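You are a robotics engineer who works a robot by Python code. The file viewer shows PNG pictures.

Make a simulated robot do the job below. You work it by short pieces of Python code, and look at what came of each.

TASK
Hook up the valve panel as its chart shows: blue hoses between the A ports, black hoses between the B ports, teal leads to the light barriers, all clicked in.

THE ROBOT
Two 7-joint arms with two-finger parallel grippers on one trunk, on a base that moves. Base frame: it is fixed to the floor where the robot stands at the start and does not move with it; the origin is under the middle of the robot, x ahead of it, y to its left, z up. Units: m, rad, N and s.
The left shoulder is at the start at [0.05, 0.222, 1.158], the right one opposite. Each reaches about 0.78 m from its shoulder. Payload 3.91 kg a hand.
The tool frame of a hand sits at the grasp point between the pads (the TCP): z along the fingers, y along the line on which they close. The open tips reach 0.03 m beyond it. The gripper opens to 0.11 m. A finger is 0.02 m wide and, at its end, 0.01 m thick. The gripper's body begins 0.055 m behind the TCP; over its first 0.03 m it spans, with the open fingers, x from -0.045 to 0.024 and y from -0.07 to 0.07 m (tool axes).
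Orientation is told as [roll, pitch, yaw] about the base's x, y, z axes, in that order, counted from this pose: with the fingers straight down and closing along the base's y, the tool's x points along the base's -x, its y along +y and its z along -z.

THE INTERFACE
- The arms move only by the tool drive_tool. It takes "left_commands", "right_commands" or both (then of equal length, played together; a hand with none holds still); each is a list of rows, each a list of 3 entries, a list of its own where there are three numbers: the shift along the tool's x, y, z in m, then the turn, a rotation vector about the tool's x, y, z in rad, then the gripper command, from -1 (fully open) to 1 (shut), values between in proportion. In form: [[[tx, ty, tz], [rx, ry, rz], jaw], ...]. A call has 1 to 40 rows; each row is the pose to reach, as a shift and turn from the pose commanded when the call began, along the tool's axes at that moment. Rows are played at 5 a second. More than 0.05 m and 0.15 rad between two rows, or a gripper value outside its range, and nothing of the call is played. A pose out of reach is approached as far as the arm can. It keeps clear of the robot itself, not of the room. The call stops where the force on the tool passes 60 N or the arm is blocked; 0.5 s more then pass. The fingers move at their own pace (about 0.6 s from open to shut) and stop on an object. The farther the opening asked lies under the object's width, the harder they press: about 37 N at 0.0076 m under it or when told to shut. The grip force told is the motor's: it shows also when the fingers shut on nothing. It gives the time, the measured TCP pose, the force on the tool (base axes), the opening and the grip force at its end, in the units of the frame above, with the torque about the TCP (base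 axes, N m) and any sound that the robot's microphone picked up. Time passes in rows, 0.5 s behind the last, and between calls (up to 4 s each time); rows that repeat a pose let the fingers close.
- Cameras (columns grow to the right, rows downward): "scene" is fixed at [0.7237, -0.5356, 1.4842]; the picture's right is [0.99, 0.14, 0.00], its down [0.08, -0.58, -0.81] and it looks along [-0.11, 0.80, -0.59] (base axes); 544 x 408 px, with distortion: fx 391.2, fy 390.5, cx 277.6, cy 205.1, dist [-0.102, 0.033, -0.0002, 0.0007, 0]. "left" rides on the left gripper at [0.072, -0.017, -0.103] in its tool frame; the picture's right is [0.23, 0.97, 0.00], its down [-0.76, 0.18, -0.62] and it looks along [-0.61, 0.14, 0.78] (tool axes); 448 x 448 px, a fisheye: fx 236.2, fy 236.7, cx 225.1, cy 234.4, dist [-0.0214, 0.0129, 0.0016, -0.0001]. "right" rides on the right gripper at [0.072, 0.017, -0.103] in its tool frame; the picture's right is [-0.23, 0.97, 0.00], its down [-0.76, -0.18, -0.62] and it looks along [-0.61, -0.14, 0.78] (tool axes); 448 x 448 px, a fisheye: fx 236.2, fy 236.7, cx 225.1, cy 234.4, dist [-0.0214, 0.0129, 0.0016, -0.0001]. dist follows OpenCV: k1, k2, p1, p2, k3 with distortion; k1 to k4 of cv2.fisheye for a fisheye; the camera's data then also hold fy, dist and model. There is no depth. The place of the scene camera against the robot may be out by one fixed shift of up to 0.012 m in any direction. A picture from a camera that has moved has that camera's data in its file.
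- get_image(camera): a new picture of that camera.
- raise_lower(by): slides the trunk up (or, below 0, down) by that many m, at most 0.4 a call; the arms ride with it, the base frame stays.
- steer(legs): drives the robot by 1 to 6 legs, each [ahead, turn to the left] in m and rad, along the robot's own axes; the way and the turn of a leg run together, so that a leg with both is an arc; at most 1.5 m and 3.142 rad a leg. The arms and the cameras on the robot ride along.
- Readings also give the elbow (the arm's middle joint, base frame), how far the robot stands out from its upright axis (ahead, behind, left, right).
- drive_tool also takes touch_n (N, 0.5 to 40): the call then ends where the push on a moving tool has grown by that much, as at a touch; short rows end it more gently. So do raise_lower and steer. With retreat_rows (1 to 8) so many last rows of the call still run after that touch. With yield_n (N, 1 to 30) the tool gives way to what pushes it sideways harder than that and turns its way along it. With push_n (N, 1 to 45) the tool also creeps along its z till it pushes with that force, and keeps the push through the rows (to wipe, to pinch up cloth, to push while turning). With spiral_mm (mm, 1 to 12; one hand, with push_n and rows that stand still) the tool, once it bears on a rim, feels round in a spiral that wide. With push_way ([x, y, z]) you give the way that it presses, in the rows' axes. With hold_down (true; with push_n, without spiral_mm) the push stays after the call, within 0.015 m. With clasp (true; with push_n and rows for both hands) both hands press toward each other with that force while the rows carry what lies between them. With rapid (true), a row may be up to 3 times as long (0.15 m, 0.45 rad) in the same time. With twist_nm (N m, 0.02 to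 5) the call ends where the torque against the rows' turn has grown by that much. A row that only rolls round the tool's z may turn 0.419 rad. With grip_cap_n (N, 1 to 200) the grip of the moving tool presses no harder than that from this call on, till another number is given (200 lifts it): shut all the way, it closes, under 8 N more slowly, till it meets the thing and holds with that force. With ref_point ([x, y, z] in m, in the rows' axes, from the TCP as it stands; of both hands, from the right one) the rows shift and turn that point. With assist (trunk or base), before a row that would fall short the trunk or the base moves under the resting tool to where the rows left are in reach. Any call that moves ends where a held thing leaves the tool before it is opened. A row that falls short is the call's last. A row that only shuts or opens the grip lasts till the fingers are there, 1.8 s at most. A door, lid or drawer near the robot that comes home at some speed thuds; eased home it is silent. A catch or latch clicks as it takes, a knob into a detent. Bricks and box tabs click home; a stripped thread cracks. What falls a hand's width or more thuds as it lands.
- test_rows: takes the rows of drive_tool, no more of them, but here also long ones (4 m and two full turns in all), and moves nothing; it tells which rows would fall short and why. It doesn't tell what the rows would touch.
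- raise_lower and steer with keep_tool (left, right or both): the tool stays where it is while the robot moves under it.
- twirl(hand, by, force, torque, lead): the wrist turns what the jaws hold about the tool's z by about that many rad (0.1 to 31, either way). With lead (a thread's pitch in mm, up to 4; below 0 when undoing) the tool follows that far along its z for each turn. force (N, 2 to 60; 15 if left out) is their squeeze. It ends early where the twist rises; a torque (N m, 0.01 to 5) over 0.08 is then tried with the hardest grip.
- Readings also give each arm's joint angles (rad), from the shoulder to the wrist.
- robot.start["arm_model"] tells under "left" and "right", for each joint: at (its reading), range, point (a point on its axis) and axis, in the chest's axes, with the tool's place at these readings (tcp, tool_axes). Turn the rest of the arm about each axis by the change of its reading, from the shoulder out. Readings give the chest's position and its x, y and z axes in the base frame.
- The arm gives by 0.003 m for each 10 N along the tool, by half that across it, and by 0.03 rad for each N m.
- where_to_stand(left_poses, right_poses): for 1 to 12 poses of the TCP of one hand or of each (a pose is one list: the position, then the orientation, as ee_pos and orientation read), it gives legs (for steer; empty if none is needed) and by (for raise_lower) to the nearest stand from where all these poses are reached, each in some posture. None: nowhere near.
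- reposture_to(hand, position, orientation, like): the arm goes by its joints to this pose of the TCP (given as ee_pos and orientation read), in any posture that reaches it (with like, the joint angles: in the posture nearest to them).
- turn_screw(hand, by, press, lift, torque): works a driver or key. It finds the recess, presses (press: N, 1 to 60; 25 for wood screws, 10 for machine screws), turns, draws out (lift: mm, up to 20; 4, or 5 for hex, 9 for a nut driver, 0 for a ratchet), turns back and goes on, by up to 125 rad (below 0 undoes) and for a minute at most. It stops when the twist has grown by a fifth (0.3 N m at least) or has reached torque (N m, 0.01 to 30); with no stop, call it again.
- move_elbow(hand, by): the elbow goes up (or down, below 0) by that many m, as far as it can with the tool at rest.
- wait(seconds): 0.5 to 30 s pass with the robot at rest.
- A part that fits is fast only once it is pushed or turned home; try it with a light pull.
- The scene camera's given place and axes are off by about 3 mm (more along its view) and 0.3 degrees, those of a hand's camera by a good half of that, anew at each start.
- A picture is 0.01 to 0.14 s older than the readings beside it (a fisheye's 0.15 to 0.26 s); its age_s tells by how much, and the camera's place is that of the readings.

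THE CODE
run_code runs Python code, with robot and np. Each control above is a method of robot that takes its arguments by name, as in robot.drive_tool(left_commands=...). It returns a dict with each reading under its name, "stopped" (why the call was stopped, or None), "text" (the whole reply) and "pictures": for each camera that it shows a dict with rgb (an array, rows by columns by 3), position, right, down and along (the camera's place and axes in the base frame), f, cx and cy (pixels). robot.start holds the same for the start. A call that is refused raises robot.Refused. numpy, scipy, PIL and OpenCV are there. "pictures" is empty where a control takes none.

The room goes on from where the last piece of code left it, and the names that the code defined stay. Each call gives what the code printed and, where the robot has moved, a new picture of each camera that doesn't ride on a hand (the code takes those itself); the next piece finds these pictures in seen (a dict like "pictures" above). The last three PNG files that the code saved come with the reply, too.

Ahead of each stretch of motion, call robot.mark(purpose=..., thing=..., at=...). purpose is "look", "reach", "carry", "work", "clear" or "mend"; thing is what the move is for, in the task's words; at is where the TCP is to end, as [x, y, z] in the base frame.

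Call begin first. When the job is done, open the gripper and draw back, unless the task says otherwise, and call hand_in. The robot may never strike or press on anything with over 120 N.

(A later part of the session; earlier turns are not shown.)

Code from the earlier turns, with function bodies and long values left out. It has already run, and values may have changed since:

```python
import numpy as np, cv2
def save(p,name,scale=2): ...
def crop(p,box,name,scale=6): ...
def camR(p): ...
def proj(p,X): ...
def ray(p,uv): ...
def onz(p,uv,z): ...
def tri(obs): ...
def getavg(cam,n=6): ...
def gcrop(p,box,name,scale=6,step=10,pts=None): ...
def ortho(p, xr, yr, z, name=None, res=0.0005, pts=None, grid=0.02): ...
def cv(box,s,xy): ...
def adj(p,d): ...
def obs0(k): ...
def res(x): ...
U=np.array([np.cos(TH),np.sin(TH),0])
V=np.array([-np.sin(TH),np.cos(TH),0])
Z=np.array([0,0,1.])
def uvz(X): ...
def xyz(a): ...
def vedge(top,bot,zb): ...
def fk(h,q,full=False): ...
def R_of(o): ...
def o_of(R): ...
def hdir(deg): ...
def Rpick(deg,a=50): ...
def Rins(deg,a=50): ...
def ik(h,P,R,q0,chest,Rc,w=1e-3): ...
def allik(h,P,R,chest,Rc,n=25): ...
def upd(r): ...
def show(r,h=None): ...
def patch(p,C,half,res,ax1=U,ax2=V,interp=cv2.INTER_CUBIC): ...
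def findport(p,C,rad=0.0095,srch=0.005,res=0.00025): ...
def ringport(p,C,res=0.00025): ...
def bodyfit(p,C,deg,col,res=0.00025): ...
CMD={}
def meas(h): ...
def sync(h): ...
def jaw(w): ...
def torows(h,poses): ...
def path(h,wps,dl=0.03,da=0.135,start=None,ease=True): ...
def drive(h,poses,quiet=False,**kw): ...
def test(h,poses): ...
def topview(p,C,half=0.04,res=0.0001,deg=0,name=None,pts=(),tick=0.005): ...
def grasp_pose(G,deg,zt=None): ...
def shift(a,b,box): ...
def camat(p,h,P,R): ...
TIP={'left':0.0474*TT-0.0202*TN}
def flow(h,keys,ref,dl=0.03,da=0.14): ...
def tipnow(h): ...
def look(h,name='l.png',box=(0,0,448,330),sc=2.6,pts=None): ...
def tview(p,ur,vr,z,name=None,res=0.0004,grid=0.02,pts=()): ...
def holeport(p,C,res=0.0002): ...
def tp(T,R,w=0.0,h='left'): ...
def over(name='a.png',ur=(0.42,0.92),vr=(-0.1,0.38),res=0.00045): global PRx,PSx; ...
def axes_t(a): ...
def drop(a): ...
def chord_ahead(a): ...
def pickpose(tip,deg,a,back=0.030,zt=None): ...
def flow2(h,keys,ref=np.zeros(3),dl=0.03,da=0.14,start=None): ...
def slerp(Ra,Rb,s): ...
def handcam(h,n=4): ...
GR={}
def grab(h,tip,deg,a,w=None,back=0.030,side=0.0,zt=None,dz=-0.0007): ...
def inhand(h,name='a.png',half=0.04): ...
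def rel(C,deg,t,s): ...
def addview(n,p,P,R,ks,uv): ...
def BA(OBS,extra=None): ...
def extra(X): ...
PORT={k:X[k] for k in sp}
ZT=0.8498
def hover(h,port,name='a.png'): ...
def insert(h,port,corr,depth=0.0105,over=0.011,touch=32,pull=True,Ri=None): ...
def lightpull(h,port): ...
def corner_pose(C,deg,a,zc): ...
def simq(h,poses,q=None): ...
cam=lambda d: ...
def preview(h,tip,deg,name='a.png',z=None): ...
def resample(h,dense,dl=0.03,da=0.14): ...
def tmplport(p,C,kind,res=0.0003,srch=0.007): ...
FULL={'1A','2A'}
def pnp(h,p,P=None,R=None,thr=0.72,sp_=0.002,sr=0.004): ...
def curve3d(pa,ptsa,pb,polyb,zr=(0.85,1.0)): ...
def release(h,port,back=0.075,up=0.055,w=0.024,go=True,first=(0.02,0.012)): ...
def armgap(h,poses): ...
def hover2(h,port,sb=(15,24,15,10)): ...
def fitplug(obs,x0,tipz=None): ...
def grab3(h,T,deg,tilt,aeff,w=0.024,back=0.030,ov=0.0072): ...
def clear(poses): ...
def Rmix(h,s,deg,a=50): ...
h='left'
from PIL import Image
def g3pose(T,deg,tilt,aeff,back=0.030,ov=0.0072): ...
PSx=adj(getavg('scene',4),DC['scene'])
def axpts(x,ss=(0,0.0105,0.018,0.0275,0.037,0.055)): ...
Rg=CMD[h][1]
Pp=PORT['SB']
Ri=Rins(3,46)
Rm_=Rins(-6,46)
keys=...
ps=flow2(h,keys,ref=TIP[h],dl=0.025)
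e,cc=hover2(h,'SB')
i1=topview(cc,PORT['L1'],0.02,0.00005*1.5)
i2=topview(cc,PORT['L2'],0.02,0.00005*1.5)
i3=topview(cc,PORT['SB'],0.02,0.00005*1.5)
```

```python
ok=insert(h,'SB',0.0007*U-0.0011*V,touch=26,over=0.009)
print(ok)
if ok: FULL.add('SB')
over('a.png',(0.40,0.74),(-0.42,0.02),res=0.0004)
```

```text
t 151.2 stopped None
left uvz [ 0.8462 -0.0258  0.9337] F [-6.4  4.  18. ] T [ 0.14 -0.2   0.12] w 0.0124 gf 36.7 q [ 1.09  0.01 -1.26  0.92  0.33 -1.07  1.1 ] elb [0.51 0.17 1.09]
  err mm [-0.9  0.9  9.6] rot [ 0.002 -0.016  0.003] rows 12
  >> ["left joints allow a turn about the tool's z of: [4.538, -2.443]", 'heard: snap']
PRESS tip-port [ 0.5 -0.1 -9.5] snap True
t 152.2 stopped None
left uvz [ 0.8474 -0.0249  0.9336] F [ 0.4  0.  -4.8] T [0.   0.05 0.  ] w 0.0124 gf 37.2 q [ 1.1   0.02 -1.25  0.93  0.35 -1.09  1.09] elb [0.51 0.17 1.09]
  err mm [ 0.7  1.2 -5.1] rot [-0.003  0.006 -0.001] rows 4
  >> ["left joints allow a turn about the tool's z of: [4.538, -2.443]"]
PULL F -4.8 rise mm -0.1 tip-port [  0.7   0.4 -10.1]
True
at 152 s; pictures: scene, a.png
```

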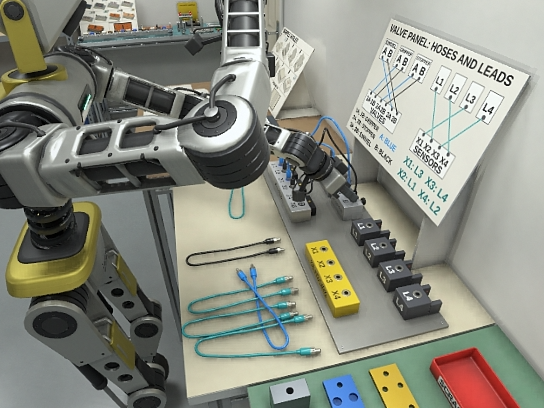

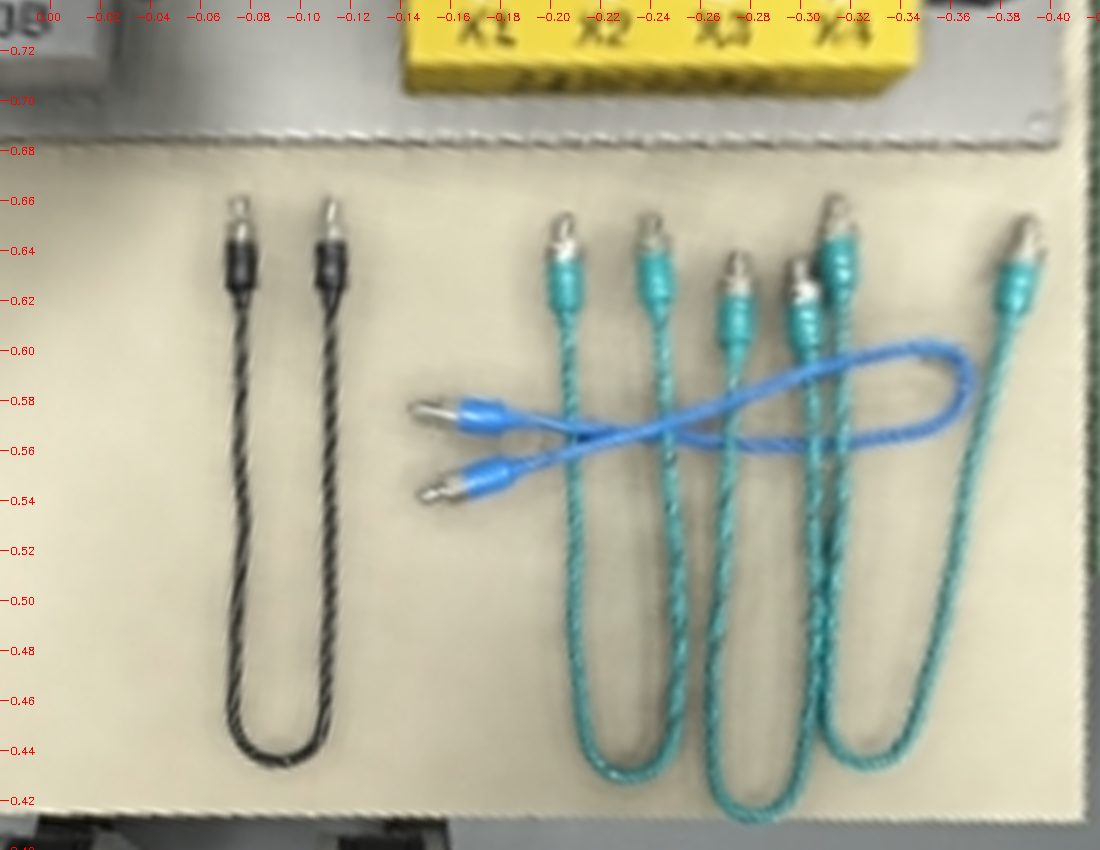

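```python
Tk=xyz([0.662,-0.1115,0]); dk=0.0; a=45
Pg,Rg=pickpose(Tk,dk,a,0.030); print(uvz(Pg))
Pn=GR[h]['Pn']; Ri=CMD[h][1]; w=0.021; d=hdir(3)
keys=[(Pn-0.02*d+0.012*Z,Ri,w),(xyz([0.77,-0.045,0.975]),Rmix(h,0.97,2,46),w),(xyz([0.70,-0.085,0.975]),Rmix(h,0.72,0,45),0.026),(xyz([0.66,-0.10,0.955]),Rmix(h,0.4,0,45),0.03),(xyz([0.63,-0.109,0.93]),Rmix(h,0.1,0,45),0.03),(Pg+0.03*Z,Rg,0.03)]
ps=[(Pn,Ri,w),(Pn,Ri,w)]+flow2(h,keys,dl=0.025,start=(Pn,Ri,w))
test(h,ps); armgap(h,ps); clear(ps); simq(h,ps)
```

```text
[ 0.6179 -0.1115  0.8781]
30 every row is in reach
gap to other arm [0.09 0.09 0.08 0.06 0.04 0.03 0.02 0.02 0.02 0.02 0.03 0.03 0.03 0.03 0.03 0.04 0.04 0.04 0.05 0.05 0.05 0.05 0.05 0.05 0.05 0.05 0.06 0.06 0.06 0.06]
chart gap [0.072 0.072 0.094 0.119 0.143 0.164 0.177 0.189 0.199 0.209 0.217 0.224 0.229 0.234 0.239 0.244 0.248 0.251 0.254 0.257 0.261 0.266 0.271 0.276 0.283 0.297
 0.302 0.305 0.307 0.307]
lowest body [0.936 0.936 0.948 0.96  0.971 0.974 0.972 0.972 0.973 0.973 0.969 0.967 0.965 0.962 0.959 0.957 0.955 0.949 0.945 0.942 0.94  0.939 0.938 0.938 0.937 0.932
 0.926 0.918 0.915 0.914]
0 [ 1.1   0.02 -1.25  0.94  0.35 -1.09  1.09] 0.0 [0.51 0.17 1.1 ]
4 [ 1.08  0.13 -1.27  1.34  0.34 -1.35  1.14] 0.0 [0.51 0.21 1.09]
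8 [ 1.14  0.13 -1.44  1.55  0.37 -1.48  0.88] 0.0 [0.52 0.21 1.1 ]
12 [ 1.24  0.1  -1.6   1.63  0.45 -1.51  0.52] 0.0 [0.53 0.2  1.13]
16 [ 1.33  0.07 -1.76  1.66  0.53 -1.49  0.14] 0.0 [0.53 0.19 1.15]
20 [ 1.43  0.01 -1.91  1.68  0.6  -1.45 -0.24] 0.0 [0.54 0.17 1.18]
24 [ 1.51 -0.07 -2.05  1.69  0.67 -1.4  -0.63] 0.0 [0.54 0.15 1.2 ]
28 [ 1.54 -0.17 -2.18  1.67  0.71 -1.35 -0.93] 0.0 [0.54 0.12 1.21]
29 [ 1.54 -0.17 -2.18  1.67  0.71 -1.34 -0.94] 0.0 [0.54 0.12 1.21]
at 152 s; pictures: scene
```

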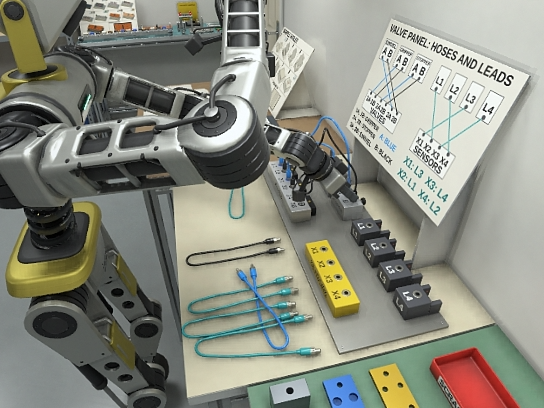

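```python
keys=[(Pn-0.02*d+0.010*Z,Ri,w),(xyz([0.775,-0.038,0.963]),Rmix(h,0.97,0,46),w),(xyz([0.705,-0.07,0.96]),Rmix(h,0.72,-3,46),0.026),(xyz([0.66,-0.095,0.945]),Rmix(h,0.4,-2,45),0.03),(xyz([0.63,-0.109,0.925]),Rmix(h,0.1,0,45),0.03),(Pg+0.03*Z,Rg,0.03)]
ps=[(Pn,Ri,w),(Pn,Ri,w)]+flow2(h,keys,dl=0.025,start=(Pn,Ri,w))
g=armgap(h,ps)
if g>0.028:
    robot.mark(purpose='clear',thing='plug in STOPPER B',at=list(ps[4][0])); drive(h,ps[:5],quiet=True)
    robot.mark(purpose='reach',thing='plug of the third black hose',at=list(ps[-1][0])); drive(h,ps[5:])
    c=preview(h,Tk,dk); gcrop(c,(0,0,448,300),'l.png',2.4,20)
```

```text
gap to other arm [0.09 0.09 0.08 0.07 0.05 0.04 0.03 0.03 0.03 0.03 0.03 0.04 0.04 0.05 0.05 0.05 0.05 0.05 0.05 0.06 0.06 0.06 0.06 0.05 0.06 0.06 0.06 0.06 0.06]
t 158.9 stopped None
left uvz [ 0.6178 -0.1107  0.9081] F [-0.2  0.3  0.6] T [-0.    0.04  0.03] w 0.0291 gf 0.1 q [ 1.53 -0.16 -2.16  1.67  0.69 -1.36 -0.96] elb [0.54 0.12 1.2 ]
  err mm [-0.   0.8  0. ] rot [-0.001 -0.001 -0.001] rows 24
  >> ["left joints allow a turn about the tool's z of: [2.269, -4.538]"]
hand-cmd [-0.2  0.8 -0.2]
at 159 s; pictures: scene, a.png, l.png
```

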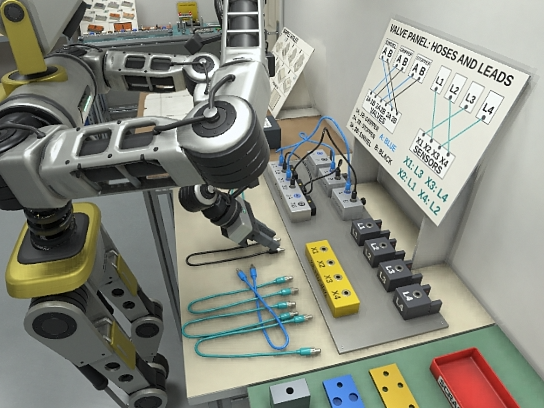

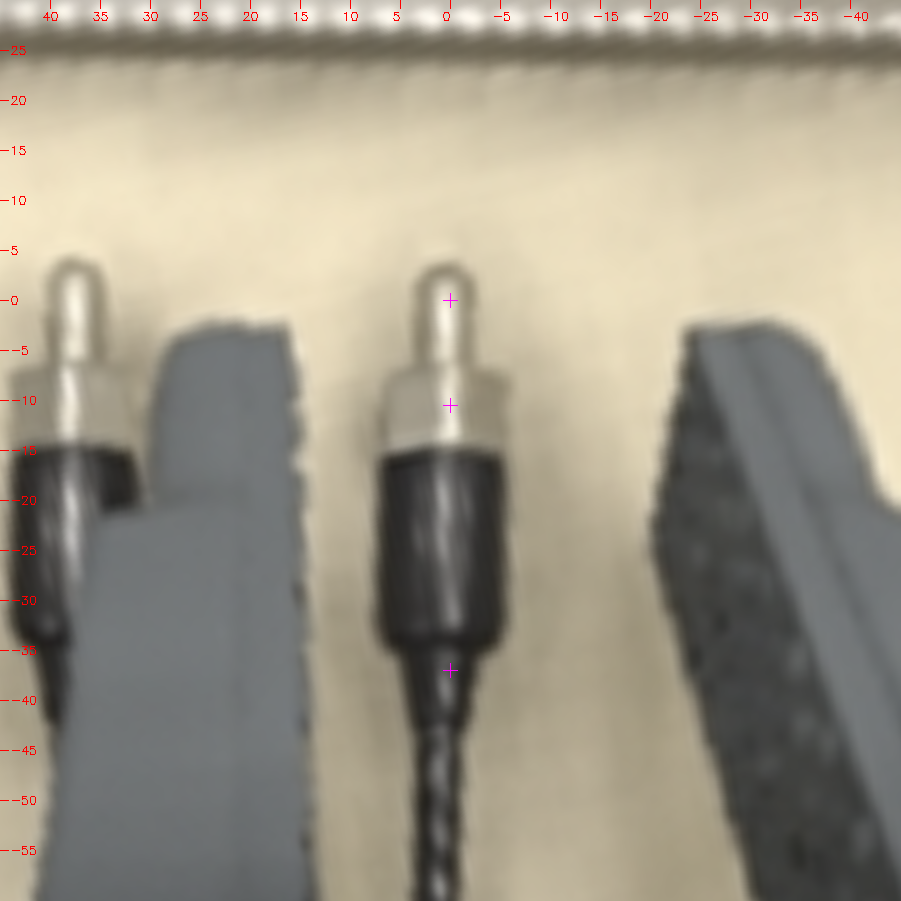

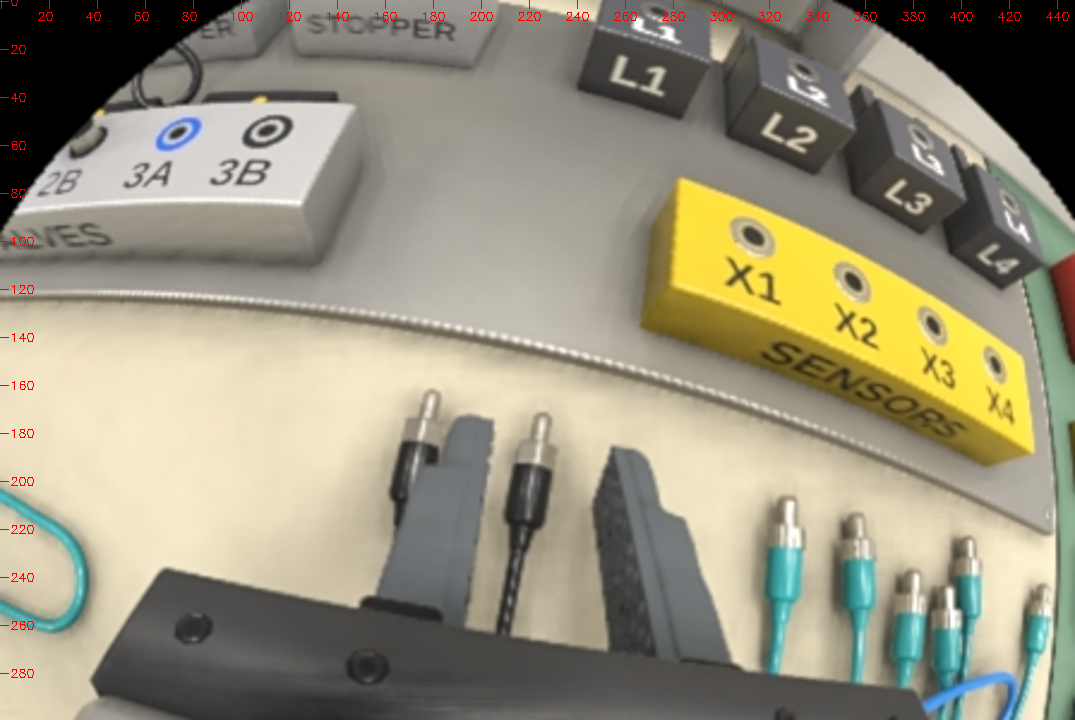

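```python
c_teal=c
Tk=rel(Tk,dk,3.6,0.0); dk=-0.5
robot.mark(purpose='reach',thing='plug of the third black hose',at=list(pickpose(Tk,dk,45)[0]))
r=grab(h,Tk,dk,45,w=0.024,back=0.030,dz=-0.0003)
if r: inhand(h,'a.png')
i1=topview(c_teal,xyz([0.635,-0.222,0.8565]),0.045,0.0001,name='l.png')
```

```text
t 160.2 stopped None
left uvz [ 0.6204 -0.1107  0.8787] F [-2.1  1.3  4.5] T [ 0.09 -0.02 -0.03] w 0.0242 gf 0.0 q [ 1.42 -0.14 -2.17  1.6   0.59 -1.35 -1.  ] elb [0.53 0.13 1.17]
  err mm [-1.   0.4  0.9] rot [-0.    -0.002 -0.001] rows 5
  >> ["left joints allow a turn about the tool's z of: [2.269, -4.363]"]
t 160.8 stopped None
left uvz [ 0.62   -0.111   0.8787] F [-0.2  0.6  4.9] T [ 0.02 -0.03 -0.02] w 0.0125 gf 36.5 q [ 1.42 -0.14 -2.17  1.6   0.59 -1.35 -0.99] elb [0.53 0.13 1.17]
  err mm [-1.5  0.1  0.9] rot [-0.    -0.004 -0.001] rows 1
  >> ["left joints allow a turn about the tool's z of: [2.269, -4.363]"]
at 161 s; pictures: scene, a.png, l.png
```

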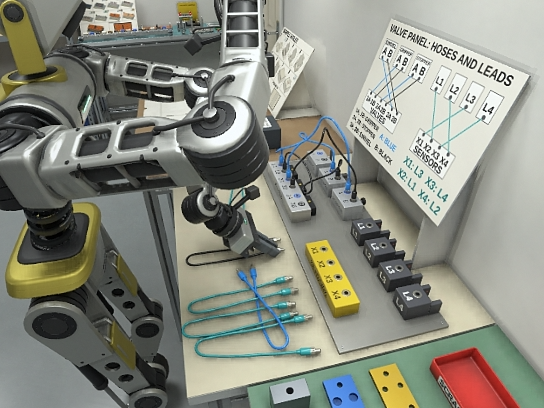

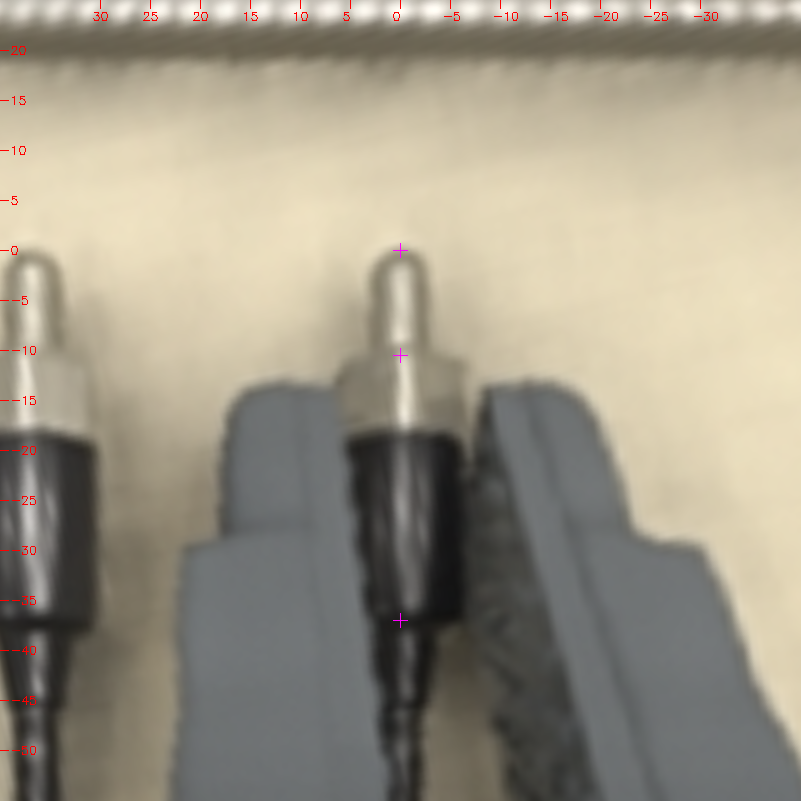

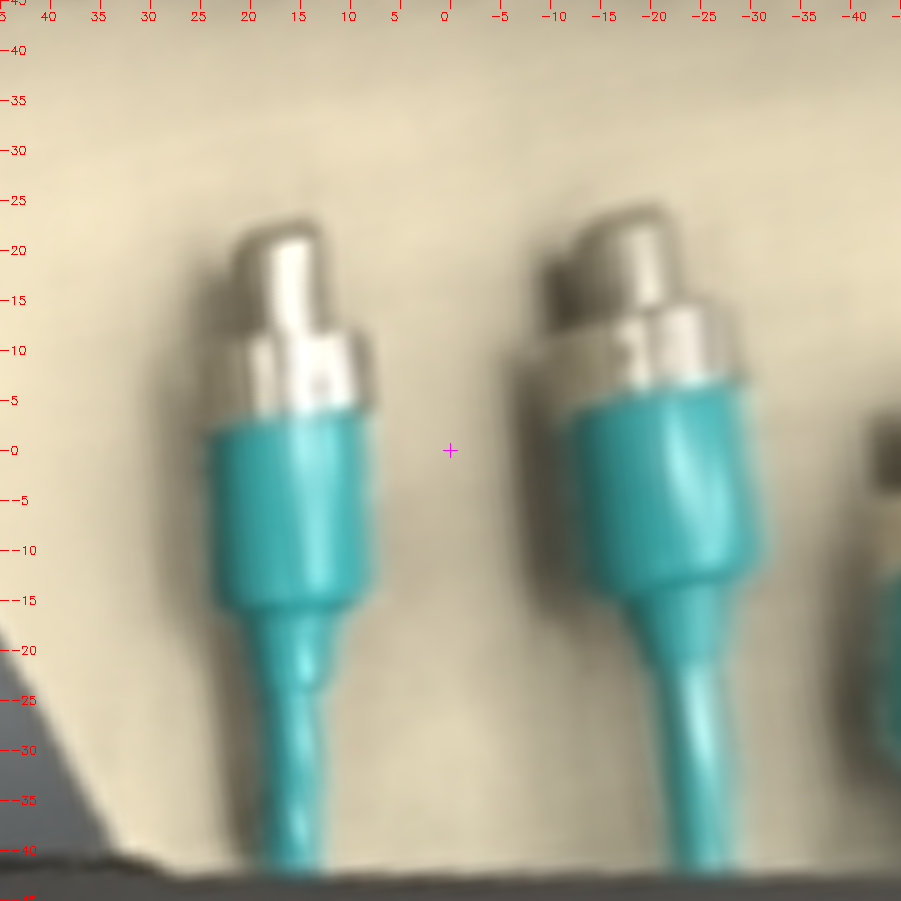

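```python
Pp=PORT['3B']; Ri=Rins(0,45)
keys=[(xyz([0.668,-0.106,0.876]),Rmix(h,0.04,-0.5,45),0),(xyz([0.682,-0.08,0.898]),Rmix(h,0.33,-1,45),0),(xyz([0.705,-0.045,0.914]),Rmix(h,0.68,-2,45),0),(Pp+0.027*Z-0.008*U-0.01*V,Rmix(h,0.94,0,45),0),(Pp+0.016*Z,Ri,0)]
ps=flow2(h,keys,ref=TIP[h],dl=0.025)
test(h,ps); g=armgap(h,ps); clear(ps)
if g>0.026:
    robot.mark(purpose='carry',thing='black hose plug to port 3B',at=list(ps[-1][0]))
    drive(h,ps); e,cc=hover2(h,'3B')
```

```text
25 every row is in reach
gap to other arm [0.08 0.08 0.08 0.08 0.08 0.08 0.08 0.08 0.07 0.07 0.07 0.07 0.06 0.06 0.05 0.05 0.05 0.04 0.04 0.04 0.04 0.04 0.05 0.06 0.06]
chart gap [0.296 0.294 0.294 0.293 0.289 0.285 0.266 0.261 0.258 0.255 0.253 0.251 0.246 0.242 0.238 0.235 0.232 0.23  0.228 0.226 0.222 0.218 0.212 0.209 0.209]
lowest body [0.902 0.907 0.911 0.913 0.912 0.912 0.914 0.916 0.92  0.924 0.929 0.934 0.935 0.938 0.941 0.945 0.949 0.954 0.958 0.958 0.959 0.96  0.955 0.953 0.952]
t 166.1 stopped None
left uvz [0.7163 0.0039 0.952 ] F [ 0.3  0.8 -0.4] T [0.02 0.   0.03] w 0.0124 gf 37.2 q [ 0.84  0.33 -1.17  1.74  0.18 -1.46  1.17] elb [0.47 0.26 1.04]
  err mm [ 0.4  0.6 -0.9] rot [-0.    -0.001 -0.003] rows 25
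  >> ["left joints allow a turn about the tool's z of: [5.236, -2.269]"]
pnp [('3A', 0.9), ('3B', 0.92), ('X1', 0.95)] vs cmd mm [-0.6  0.9 -2.4] mrad [-0.4  0.3  1.4] res [0.08 0.05 0.02] sd [0.5 0.3 0.3]
tip-port [-0.6  0.9 13.6]
at 167 s; pictures: scene, l.png, a.png
```

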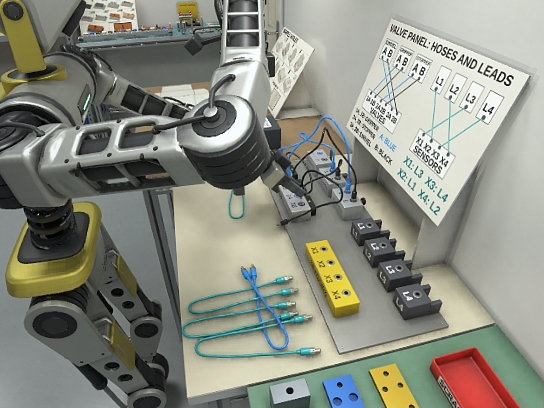

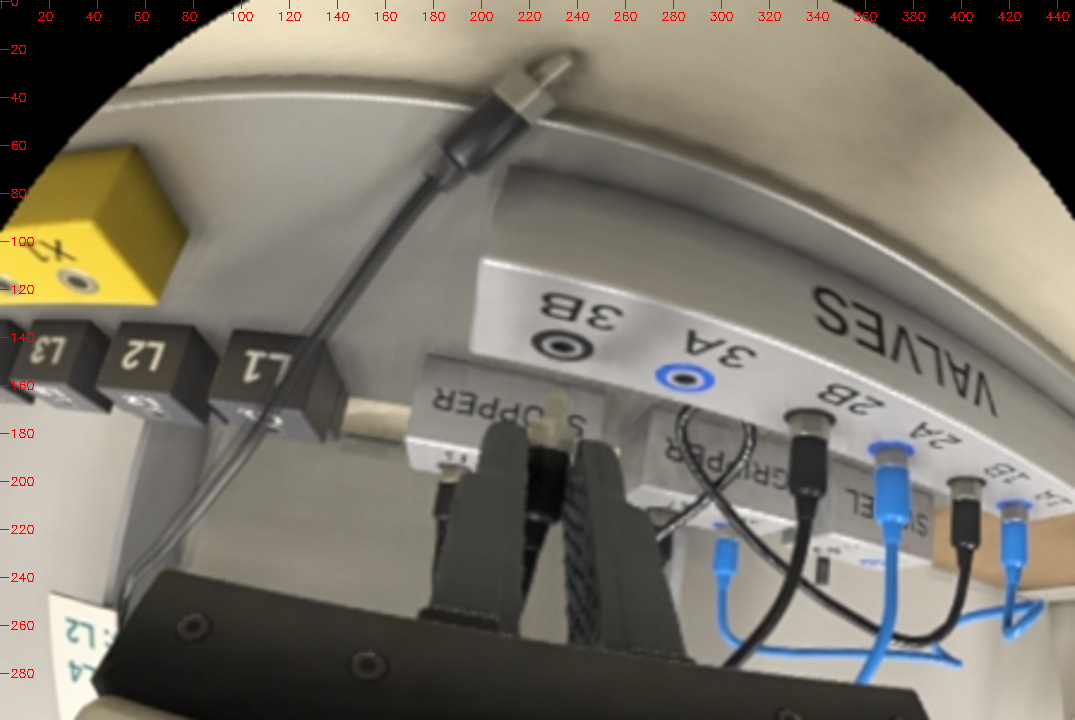

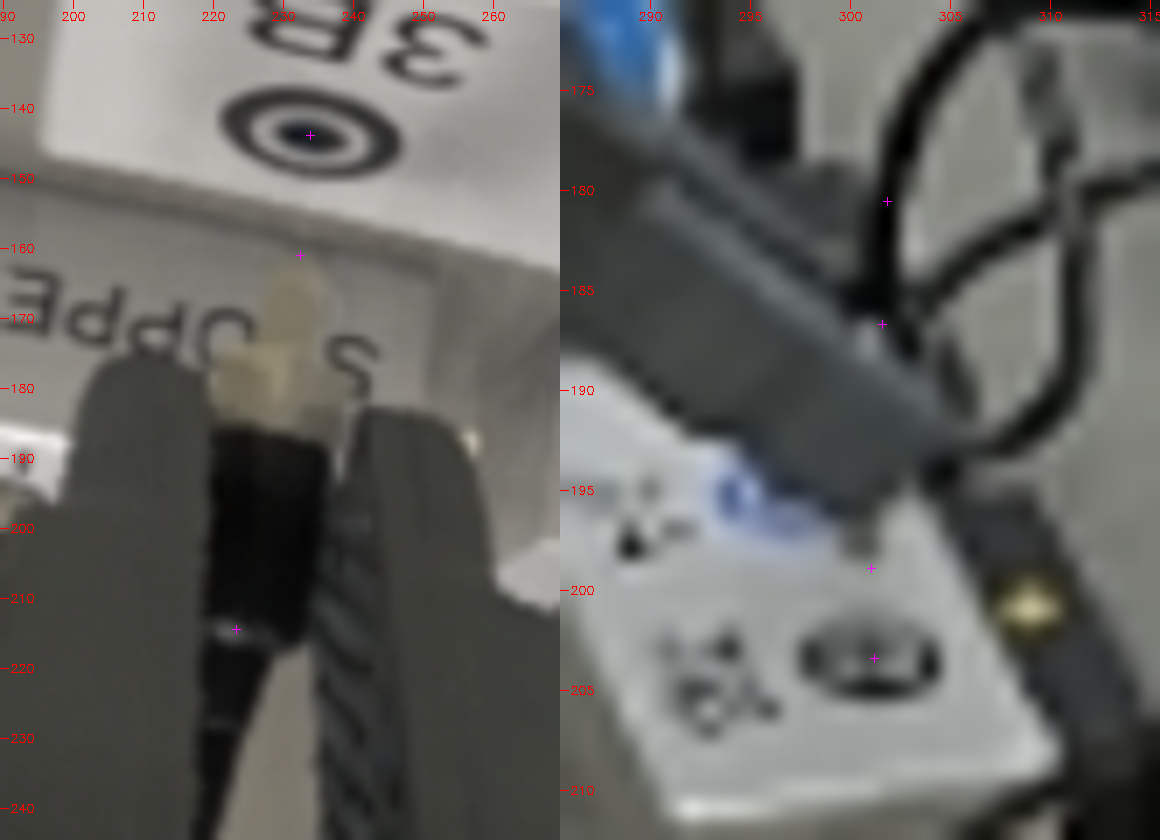

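```python
ok=insert(h,'3B',0.0014*U-0.0008*V,touch=26,over=0.009)
print(ok)
if ok: FULL.add('3B')
over('a.png',(0.48,0.92),(-0.36,0.08),res=0.00045)
cl=handcam(h,4); gcrop(cl,(0,0,448,300),'l.png',2.4,20);
```

```text
t 169.1 stopped None
left uvz [0.7165 0.0029 0.9245] F [-4.5  3.2 14.9] T [ 0.07 -0.14  0.08] w 0.0124 gf 37.0 q [ 0.8   0.32 -1.2   1.69  0.12 -1.39  1.18] elb [0.46 0.26 1.03]
  err mm [-0.9  0.4  7.1] rot [-0.    -0.015 -0.002] rows 12
  >> ["left joints allow a turn about the tool's z of: [5.236, -2.269]", 'heard: snap']
PRESS tip-port [  1.1  -0.5 -12.1] snap True
t 170.0 stopped None
left uvz [0.717  0.003  0.9249] F [ 1.6 -1.  -2.9] T [-0.05 -0.04 -0.02] w 0.0124 gf 36.8 q [ 0.8   0.32 -1.19  1.69  0.14 -1.4   1.18] elb [0.46 0.26 1.03]
  err mm [ 0.1  0.3 -4.6] rot [ 0.     0.003 -0.004] rows 4
  >> ["left joints allow a turn about the tool's z of: [5.236, -2.269]"]
PULL F -2.9 rise mm 0.4 tip-port [  0.9  -0.4 -12.1]
True
at 170 s; pictures: scene, a.png, l.png
```

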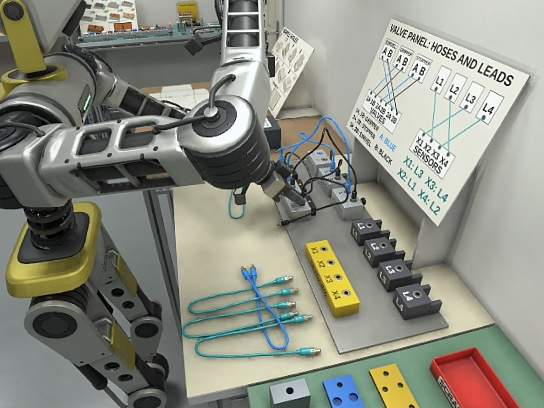

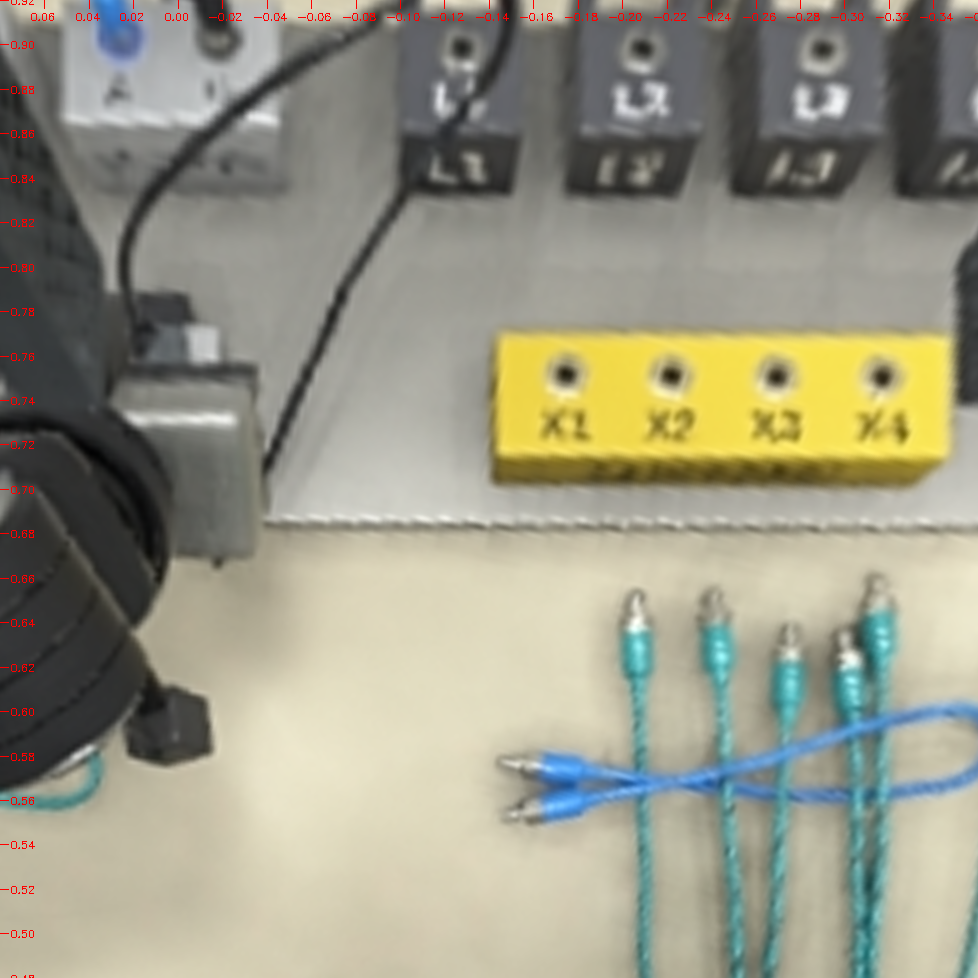

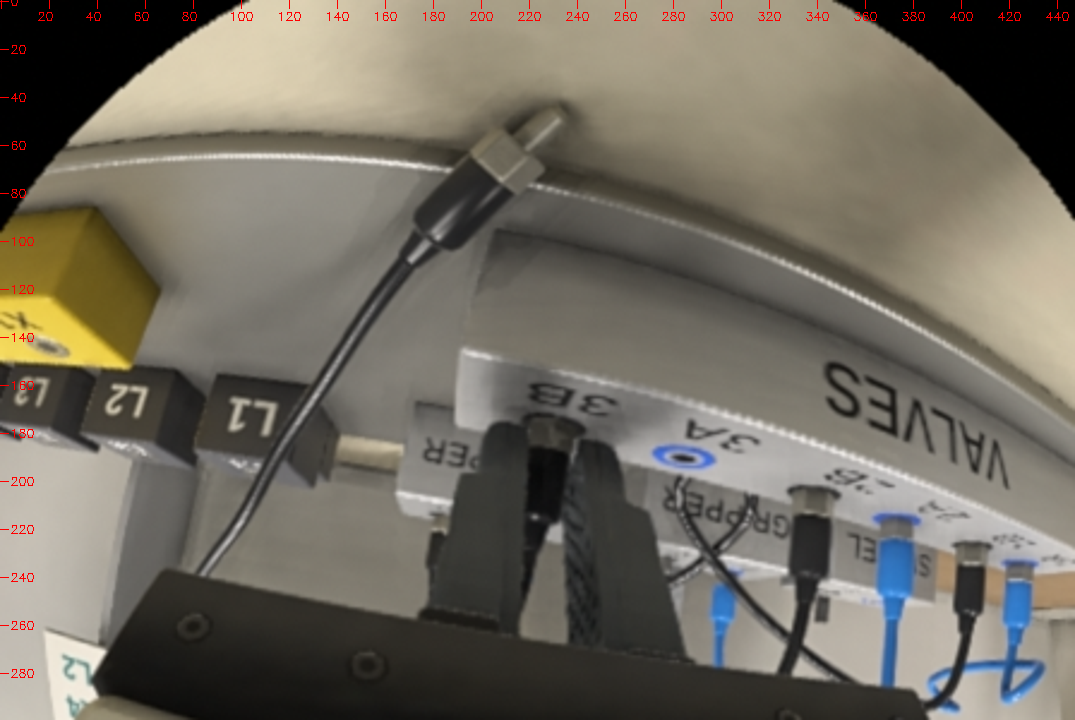

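```python
T0=onz(cl,(234,46),ZT+0.003); print(uvz(T0))
xs,ys=proj(PSx,T0)[0].round().astype(int); print(xs,ys)
i1=gcrop(cl,(150,35,250,135),None,8.1,10)
i2=gcrop(PSx,(xs-10,ys-30,xs+35,ys+15),None,18,5)
Image.fromarray(np.hstack([i1[:808],i2[:808]])).save('a.png')
```

```text
[ 0.6694 -0.0138  0.8528]
277 224
at 170 s; pictures: a.png
```

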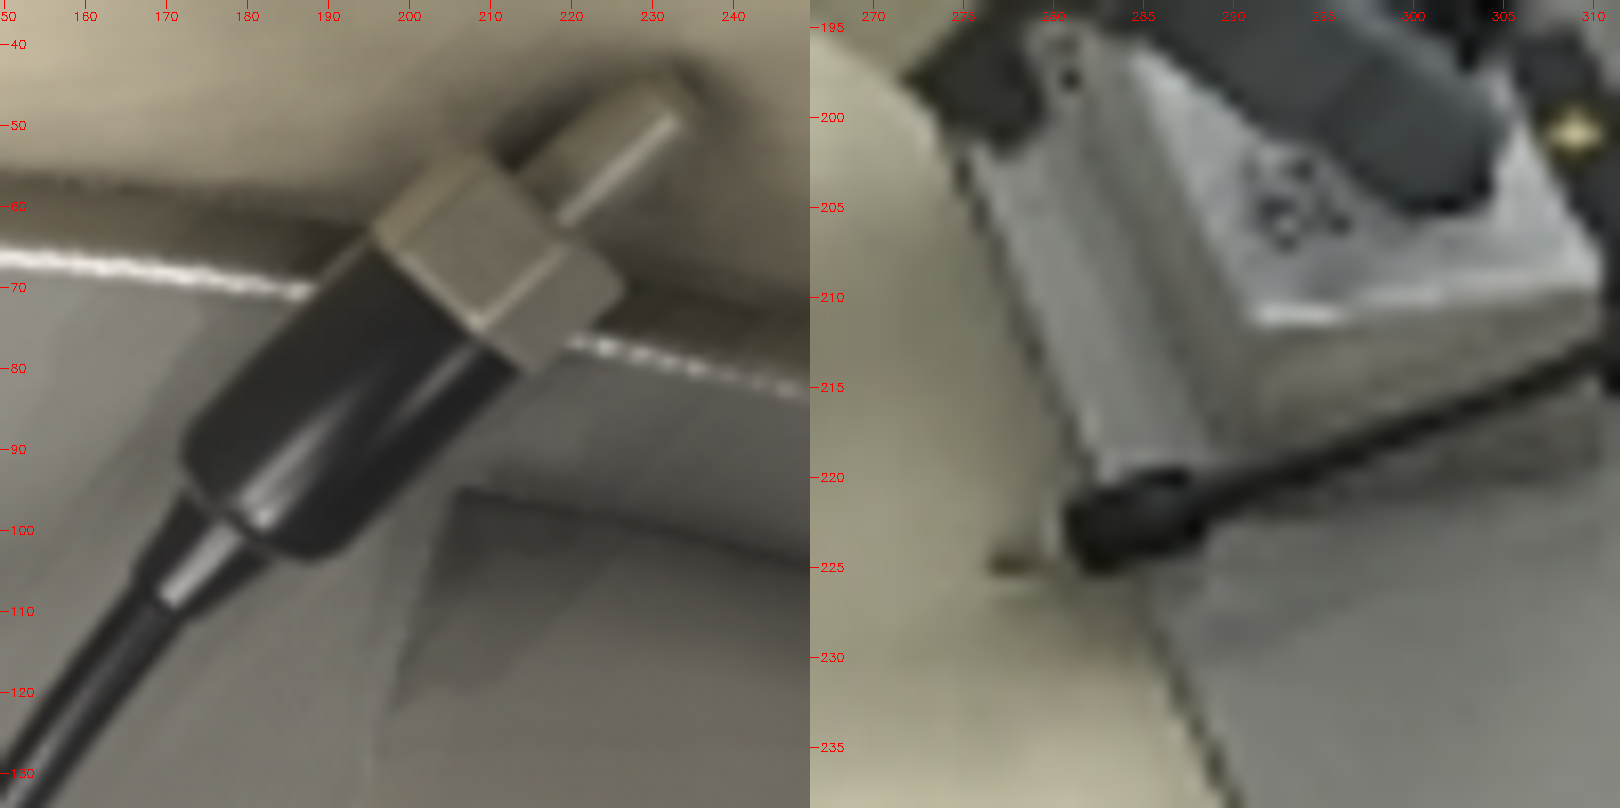

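```python
obs=[(cl,0.0,(232.7,46.3),0.8),(cl,0.0105,(218,61.3),0.8),(cl,0.018,(205.3,72.3),0.8),(cl,0.037,(180.5,97),1.0),(cl,0.045,(169.5,108),1.0),
     (PSx,0.0,(276.8,224.0),0.8),(PSx,0.0275,(284.5,222.4),0.3),(PSx,0.055,(292.5,220.0),0.8)]
xk=fitplug(obs,[0.669,-0.014,0.853,148,25],tipz=ZT+0.0035)
def fingerpts(P,R,w):
    L=[]
    for s in (-1,1):
        for z,th in ((0.03,0.01),(0.012,0.011),(0.011,0.015),(-0.01,0.018),(-0.05,0.022)):
            for x in (-0.01,0.01):
                for y in (w/2,w/2+th): L.append(P+R@np.array([x,s*y,z]))
    return np.array(L)
def boxgap(Q,lo,hi):
    d=np.maximum(np.maximum(np.array(lo)-Q,Q-np.array(hi)),0); return np.linalg.norm(d,axis=1).min()
def fgap(P,R,w):
    Q=uvz(fingerpts(P,R,w)); 
    Q2=np.array([Q[i]*(1-s)+Q[i+4]*s for i in range(len(Q)-4) if (i%20)<16 for s in np.linspace(0,1,8)])
    return dict(valve=boxgap(Q2,(0.705,-0.024,0.8),(0.765,0.237,0.8928)),plate=boxgap(Q2,(0.686,-0.4,0.8),(0.93,0.28,0.8558)),table=Q[:,2].min()-ZT,sens=boxgap(Q2,(0.704,-0.33,0.8),(0.76,-0.138,0.8888)))
for ae in (42,46,50):
    Pg,Rg=g3pose(xyz(xk[:3]),xk[3],xk[4],ae); print(ae,uvz(Pg),{k:round(v*1000,1) for k,v in fgap(Pg,Rg,0.02).items()})
```

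```text
[  0.6703  -0.014    0.8522 137.5746  36.0762] [ 0.8  0.4 -0.8 -1.1  1.1 -2.1 -1.   0.1 -0.4  0.2  0.7  0.1  2.5 -2.5  1.1 -1.1  0.7]
42 [ 0.6867 -0.029   0.8953] {'valve': np.float64(0.0), 'plate': np.float64(8.7), 'table': np.float64(14.7), 'sens': np.float64(87.0)}
46 [ 0.6878 -0.0299  0.8952] {'valve': np.float64(0.0), 'plate': np.float64(8.1), 'table': np.float64(14.1), 'sens': np.float64(85.2)}
50 [ 0.6888 -0.0309  0.8949] {'valve': np.float64(0.0), 'plate': np.float64(7.5), 'table': np.float64(13.5), 'sens': np.float64(82.9)}
at 170 s; pictures: none, as the robot has not moved
```

```python
Pt,Rt,cc=pnp(h,cl)
print(uvz(onz(cc,(205.8,94.8),0.8558)),uvz(onz(cc,(191.3,144.7),0.8928)), uvz(onz(cc,(150,65.5),0.8558)),uvz(onz(cc,(240,81.5),0.8558)))
obs=[(cc,)+o[1:] if o[0] is cl else o for o in obs]
xk=fitplug(obs,xk,tipz=ZT+0.003)
P_=axpts(xk)
i1=gcrop(cc,(150,35,250,135),None,8.1,10,pts=P_)
i2=gcrop(PSx,(xs-10,ys-30,xs+35,ys+15),None,18,5,pts=P_+[xyz([0.705,-0.024,0.8928]),xyz([0.705,-0.024,0.8558])])
Image.fromarray(np.hstack([i1[:808],i2[:808]])).save('a.png')
gcrop(PSx,(255,100,385,230),'l.png',7,10);
```

```text
pnp [('3A', 0.79)] vs cmd mm [-0.5  0.2 -4.5] mrad [-0.2  0.2  0.1] res [0.06] sd [1.9 0.8 0.8]
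[ 0.7058 -0.023   0.8558] [ 0.7026 -0.0233  0.8928] [ 0.6867 -0.055   0.8558] [ 0.6881 -0.0064  0.8558]
[  0.6685  -0.0143   0.8516 139.0461  34.1693] [ 0.8  0.5 -0.9 -0.7  1.  -1.6 -0.9  0.6 -0.2  0.7 -0.1  0.6  1.1 -0.7  1.  -0.2  0.5]
at 170 s; pictures: a.png, l.png
```

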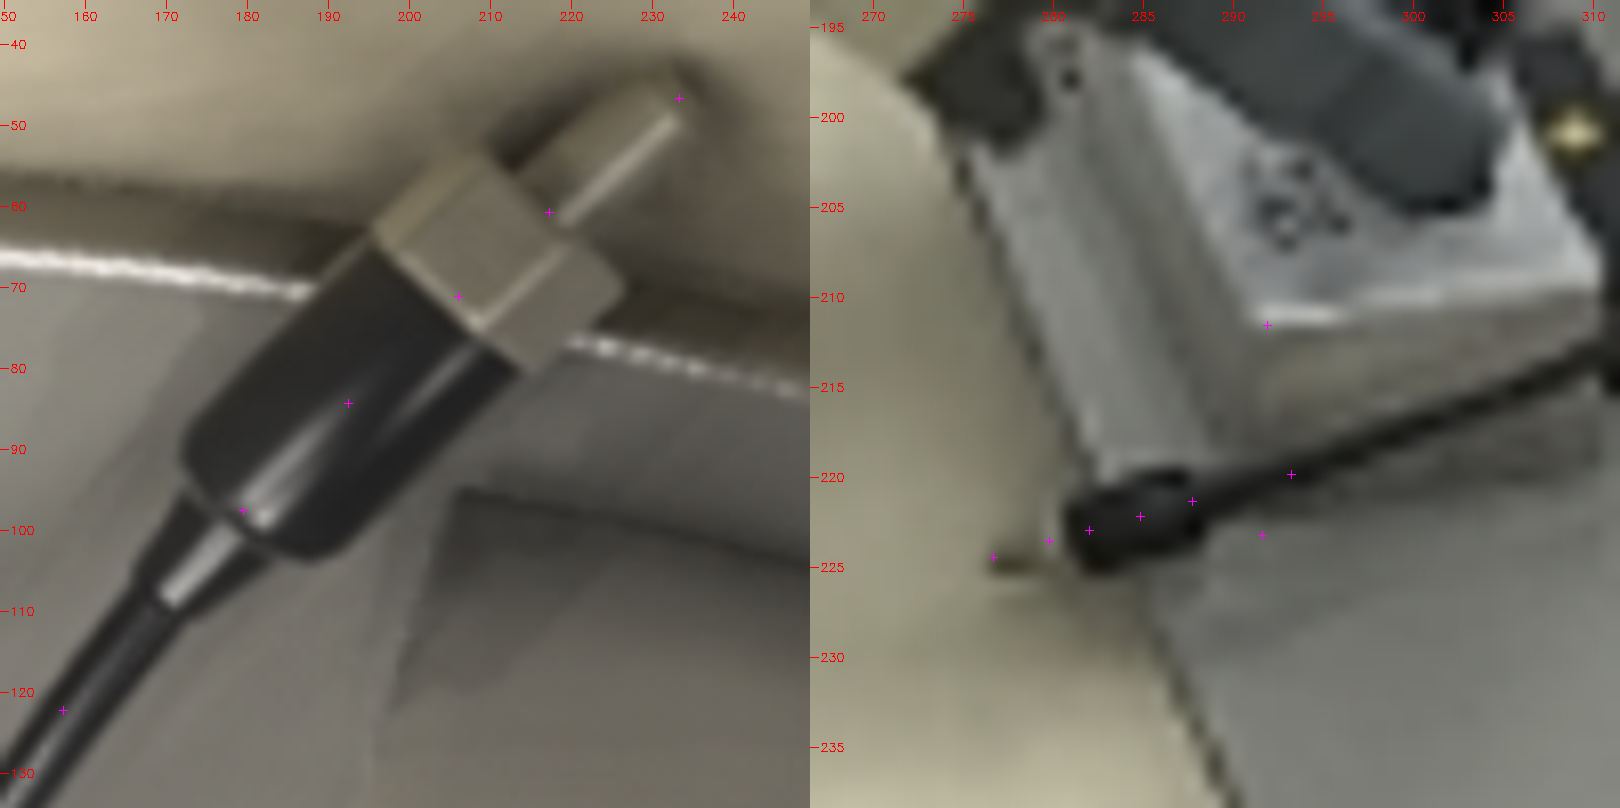

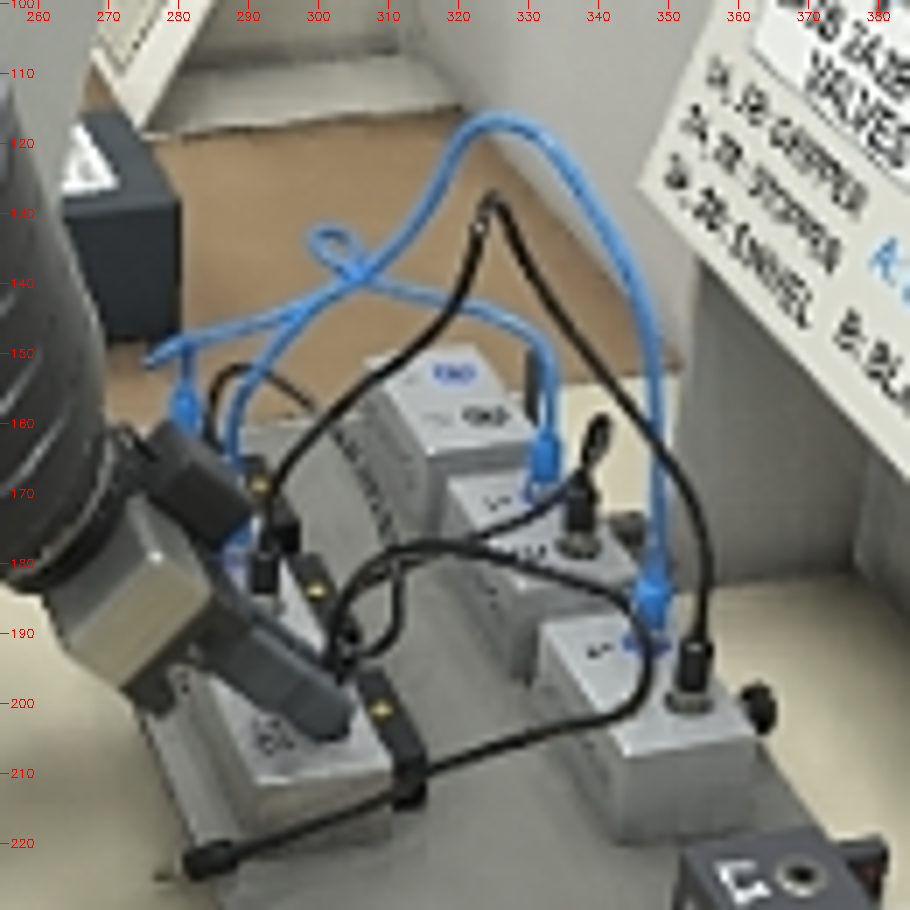

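```python
def g3y(x,dy,aeff,back=0.030,ov=0.0072,side=0.0):
    C=axpts(x,(back,))[0]; deg=x[3]+dy; t=hdir(deg)*np.cos(np.radians(x[4]))-Z*np.sin(np.radians(x[4]))
    T=C+back*t+side*np.cross(Z,hdir(deg)); P,R=g3pose(T,deg,x[4],aeff,back,ov); return P,R,R.T@(T-P)
def fgap(P,R,w):
    Q=uvz(fingerpts(P,R,w)); 
    Q2=np.array([Q[i]*(1-s)+Q[i+4]*s for i in range(len(Q)-4) if (i%20)<16 for s in np.linspace(0,1,8)])
    return dict(valve=boxgap(Q2,(0.704,-0.0232,0.8),(0.765,0.237,0.8928)),plate=boxgap(Q2,(0.686,-0.4,0.8),(0.93,0.28,0.8558)),table=Q[:,2].min()-ZT,sens=boxgap(Q2,(0.704,-0.33,0.8),(0.76,-0.138,0.8888)))
for ae in (42,46):
  for dy,w in ((0,0.018),(10,0.021),(20,0.025),(30,0.03)):
    Pg,Rg,_=g3y(xk,dy,ae); ys_=[(Rg.T@(p-Pg))[1] for p in axpts(xk,(0.012,0.037))]
    print(ae,dy,w,'valve',round(fgap(Pg,Rg,w)['valve']*1000,1),'plug',np.round((w/2-np.abs(ys_)-0.007)*1000,1))
```

```text
42 0 0.018 valve 0.0 plug [2. 2.]
42 10 0.021 valve 0.0 plug [0.9 2.5]
42 20 0.025 valve 0.0 plug [0.4 3.5]
42 30 0.03 valve 2.2 plug [0.6 5.1]
46 0 0.018 valve 0.0 plug [2. 2.]
46 10 0.021 valve 0.0 plug [0.9 2.5]
46 20 0.025 valve 0.0 plug [0.4 3.5]
46 30 0.03 valve 0.7 plug [0.6 5.1]
at 170 s; pictures: none, as the robot has not moved
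```

```python
ae=44; dy=10
Pg,Rg,tipv=g3y(xk,dy,ae); t_=hdir(xk[3]); s_=np.cross(Z,t_); print(uvz(s_))
for f_,sd,w in ((0.012,0.0,0.022),(0.014,0.001,0.022),(0.007,0.004,0.022),(0.003,0.007,0.021),(0,0.008,0.020),(0,0.010,0.020)):
    P=Pg+f_*t_+sd*s_; print(f_,sd,{k:round(v*1000,1) for k,v in fgap(P,Rg,w).items()})
Pn=GR[h]['Pn']; Ri=CMD[h][1]; w=0.021
Ph=Pg+0.014*t_+0.001*s_+0.032*Z
ps=[(Pn,Ri,w),(Pn,Ri,w)]+flow2(h,[(Pn-0.02*U+0.012*Z,Ri,w),(xyz([0.672,-0.006,0.945]),slerp(Ri,Rg,0.45),0.022),(Ph,Rg,0.023)],dl=0.022,start=(Pn,Ri,w))
test(h,ps); armgap(h,ps+[(Pg,Rg,0.02)]); simq(h,ps); print(uvz(Rg.T).round(2))
```

```text
[-0.6555 -0.7552  0.    ]
0.012 0.0 {'valve': np.float64(3.4), 'plate': np.float64(6.8), 'table': np.float64(12.8), 'sens': np.float64(91.2)}
0.014 0.001 {'valve': np.float64(5.6), 'plate': np.float64(6.8), 'table': np.float64(12.8), 'sens': np.float64(92.5)}
0.007 0.004 {'valve': np.float64(2.3), 'plate': np.float64(6.8), 'table': np.float64(12.8), 'sens': np.float64(85.0)}
0.003 0.007 {'valve': np.float64(1.5), 'plate': np.float64(6.8), 'table': np.float64(12.8), 'sens': np.float64(80.5)}
0 0.008 {'valve': np.float64(0.4), 'plate': np.float64(6.8), 'table': np.float64(12.8), 'sens': np.float64(77.7)}
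0 0.01 {'valve': np.float64(1.5), 'plate': np.float64(6.8), 'table': np.float64(12.8), 'sens': np.float64(76.8)}
13 every row is in reach
gap to other arm [0.08 0.08 0.07 0.06 0.05 0.03 0.03 0.02 0.03 0.04 0.06 0.06 0.06 0.08]
0 [ 0.8   0.31 -1.19  1.69  0.13 -1.4   1.18] 0.0 [0.46 0.26 1.03]
4 [ 0.85  0.32 -1.15  1.79  0.39 -1.58  1.02] 0.0 [0.47 0.26 1.04]
8 [ 0.98  0.18 -1.08  1.48  0.82 -1.77  0.65] 0.0 [0.5  0.22 1.07]
12 [ 1.07  0.02 -1.09  1.08  0.97 -1.85  0.36] 0.0 [0.51 0.17 1.09]
[[-0.84  0.51  0.17]
 [ 0.51  0.86  0.  ]
 [-0.15  0.09 -0.99]]
at 170 s; pictures: scene
```

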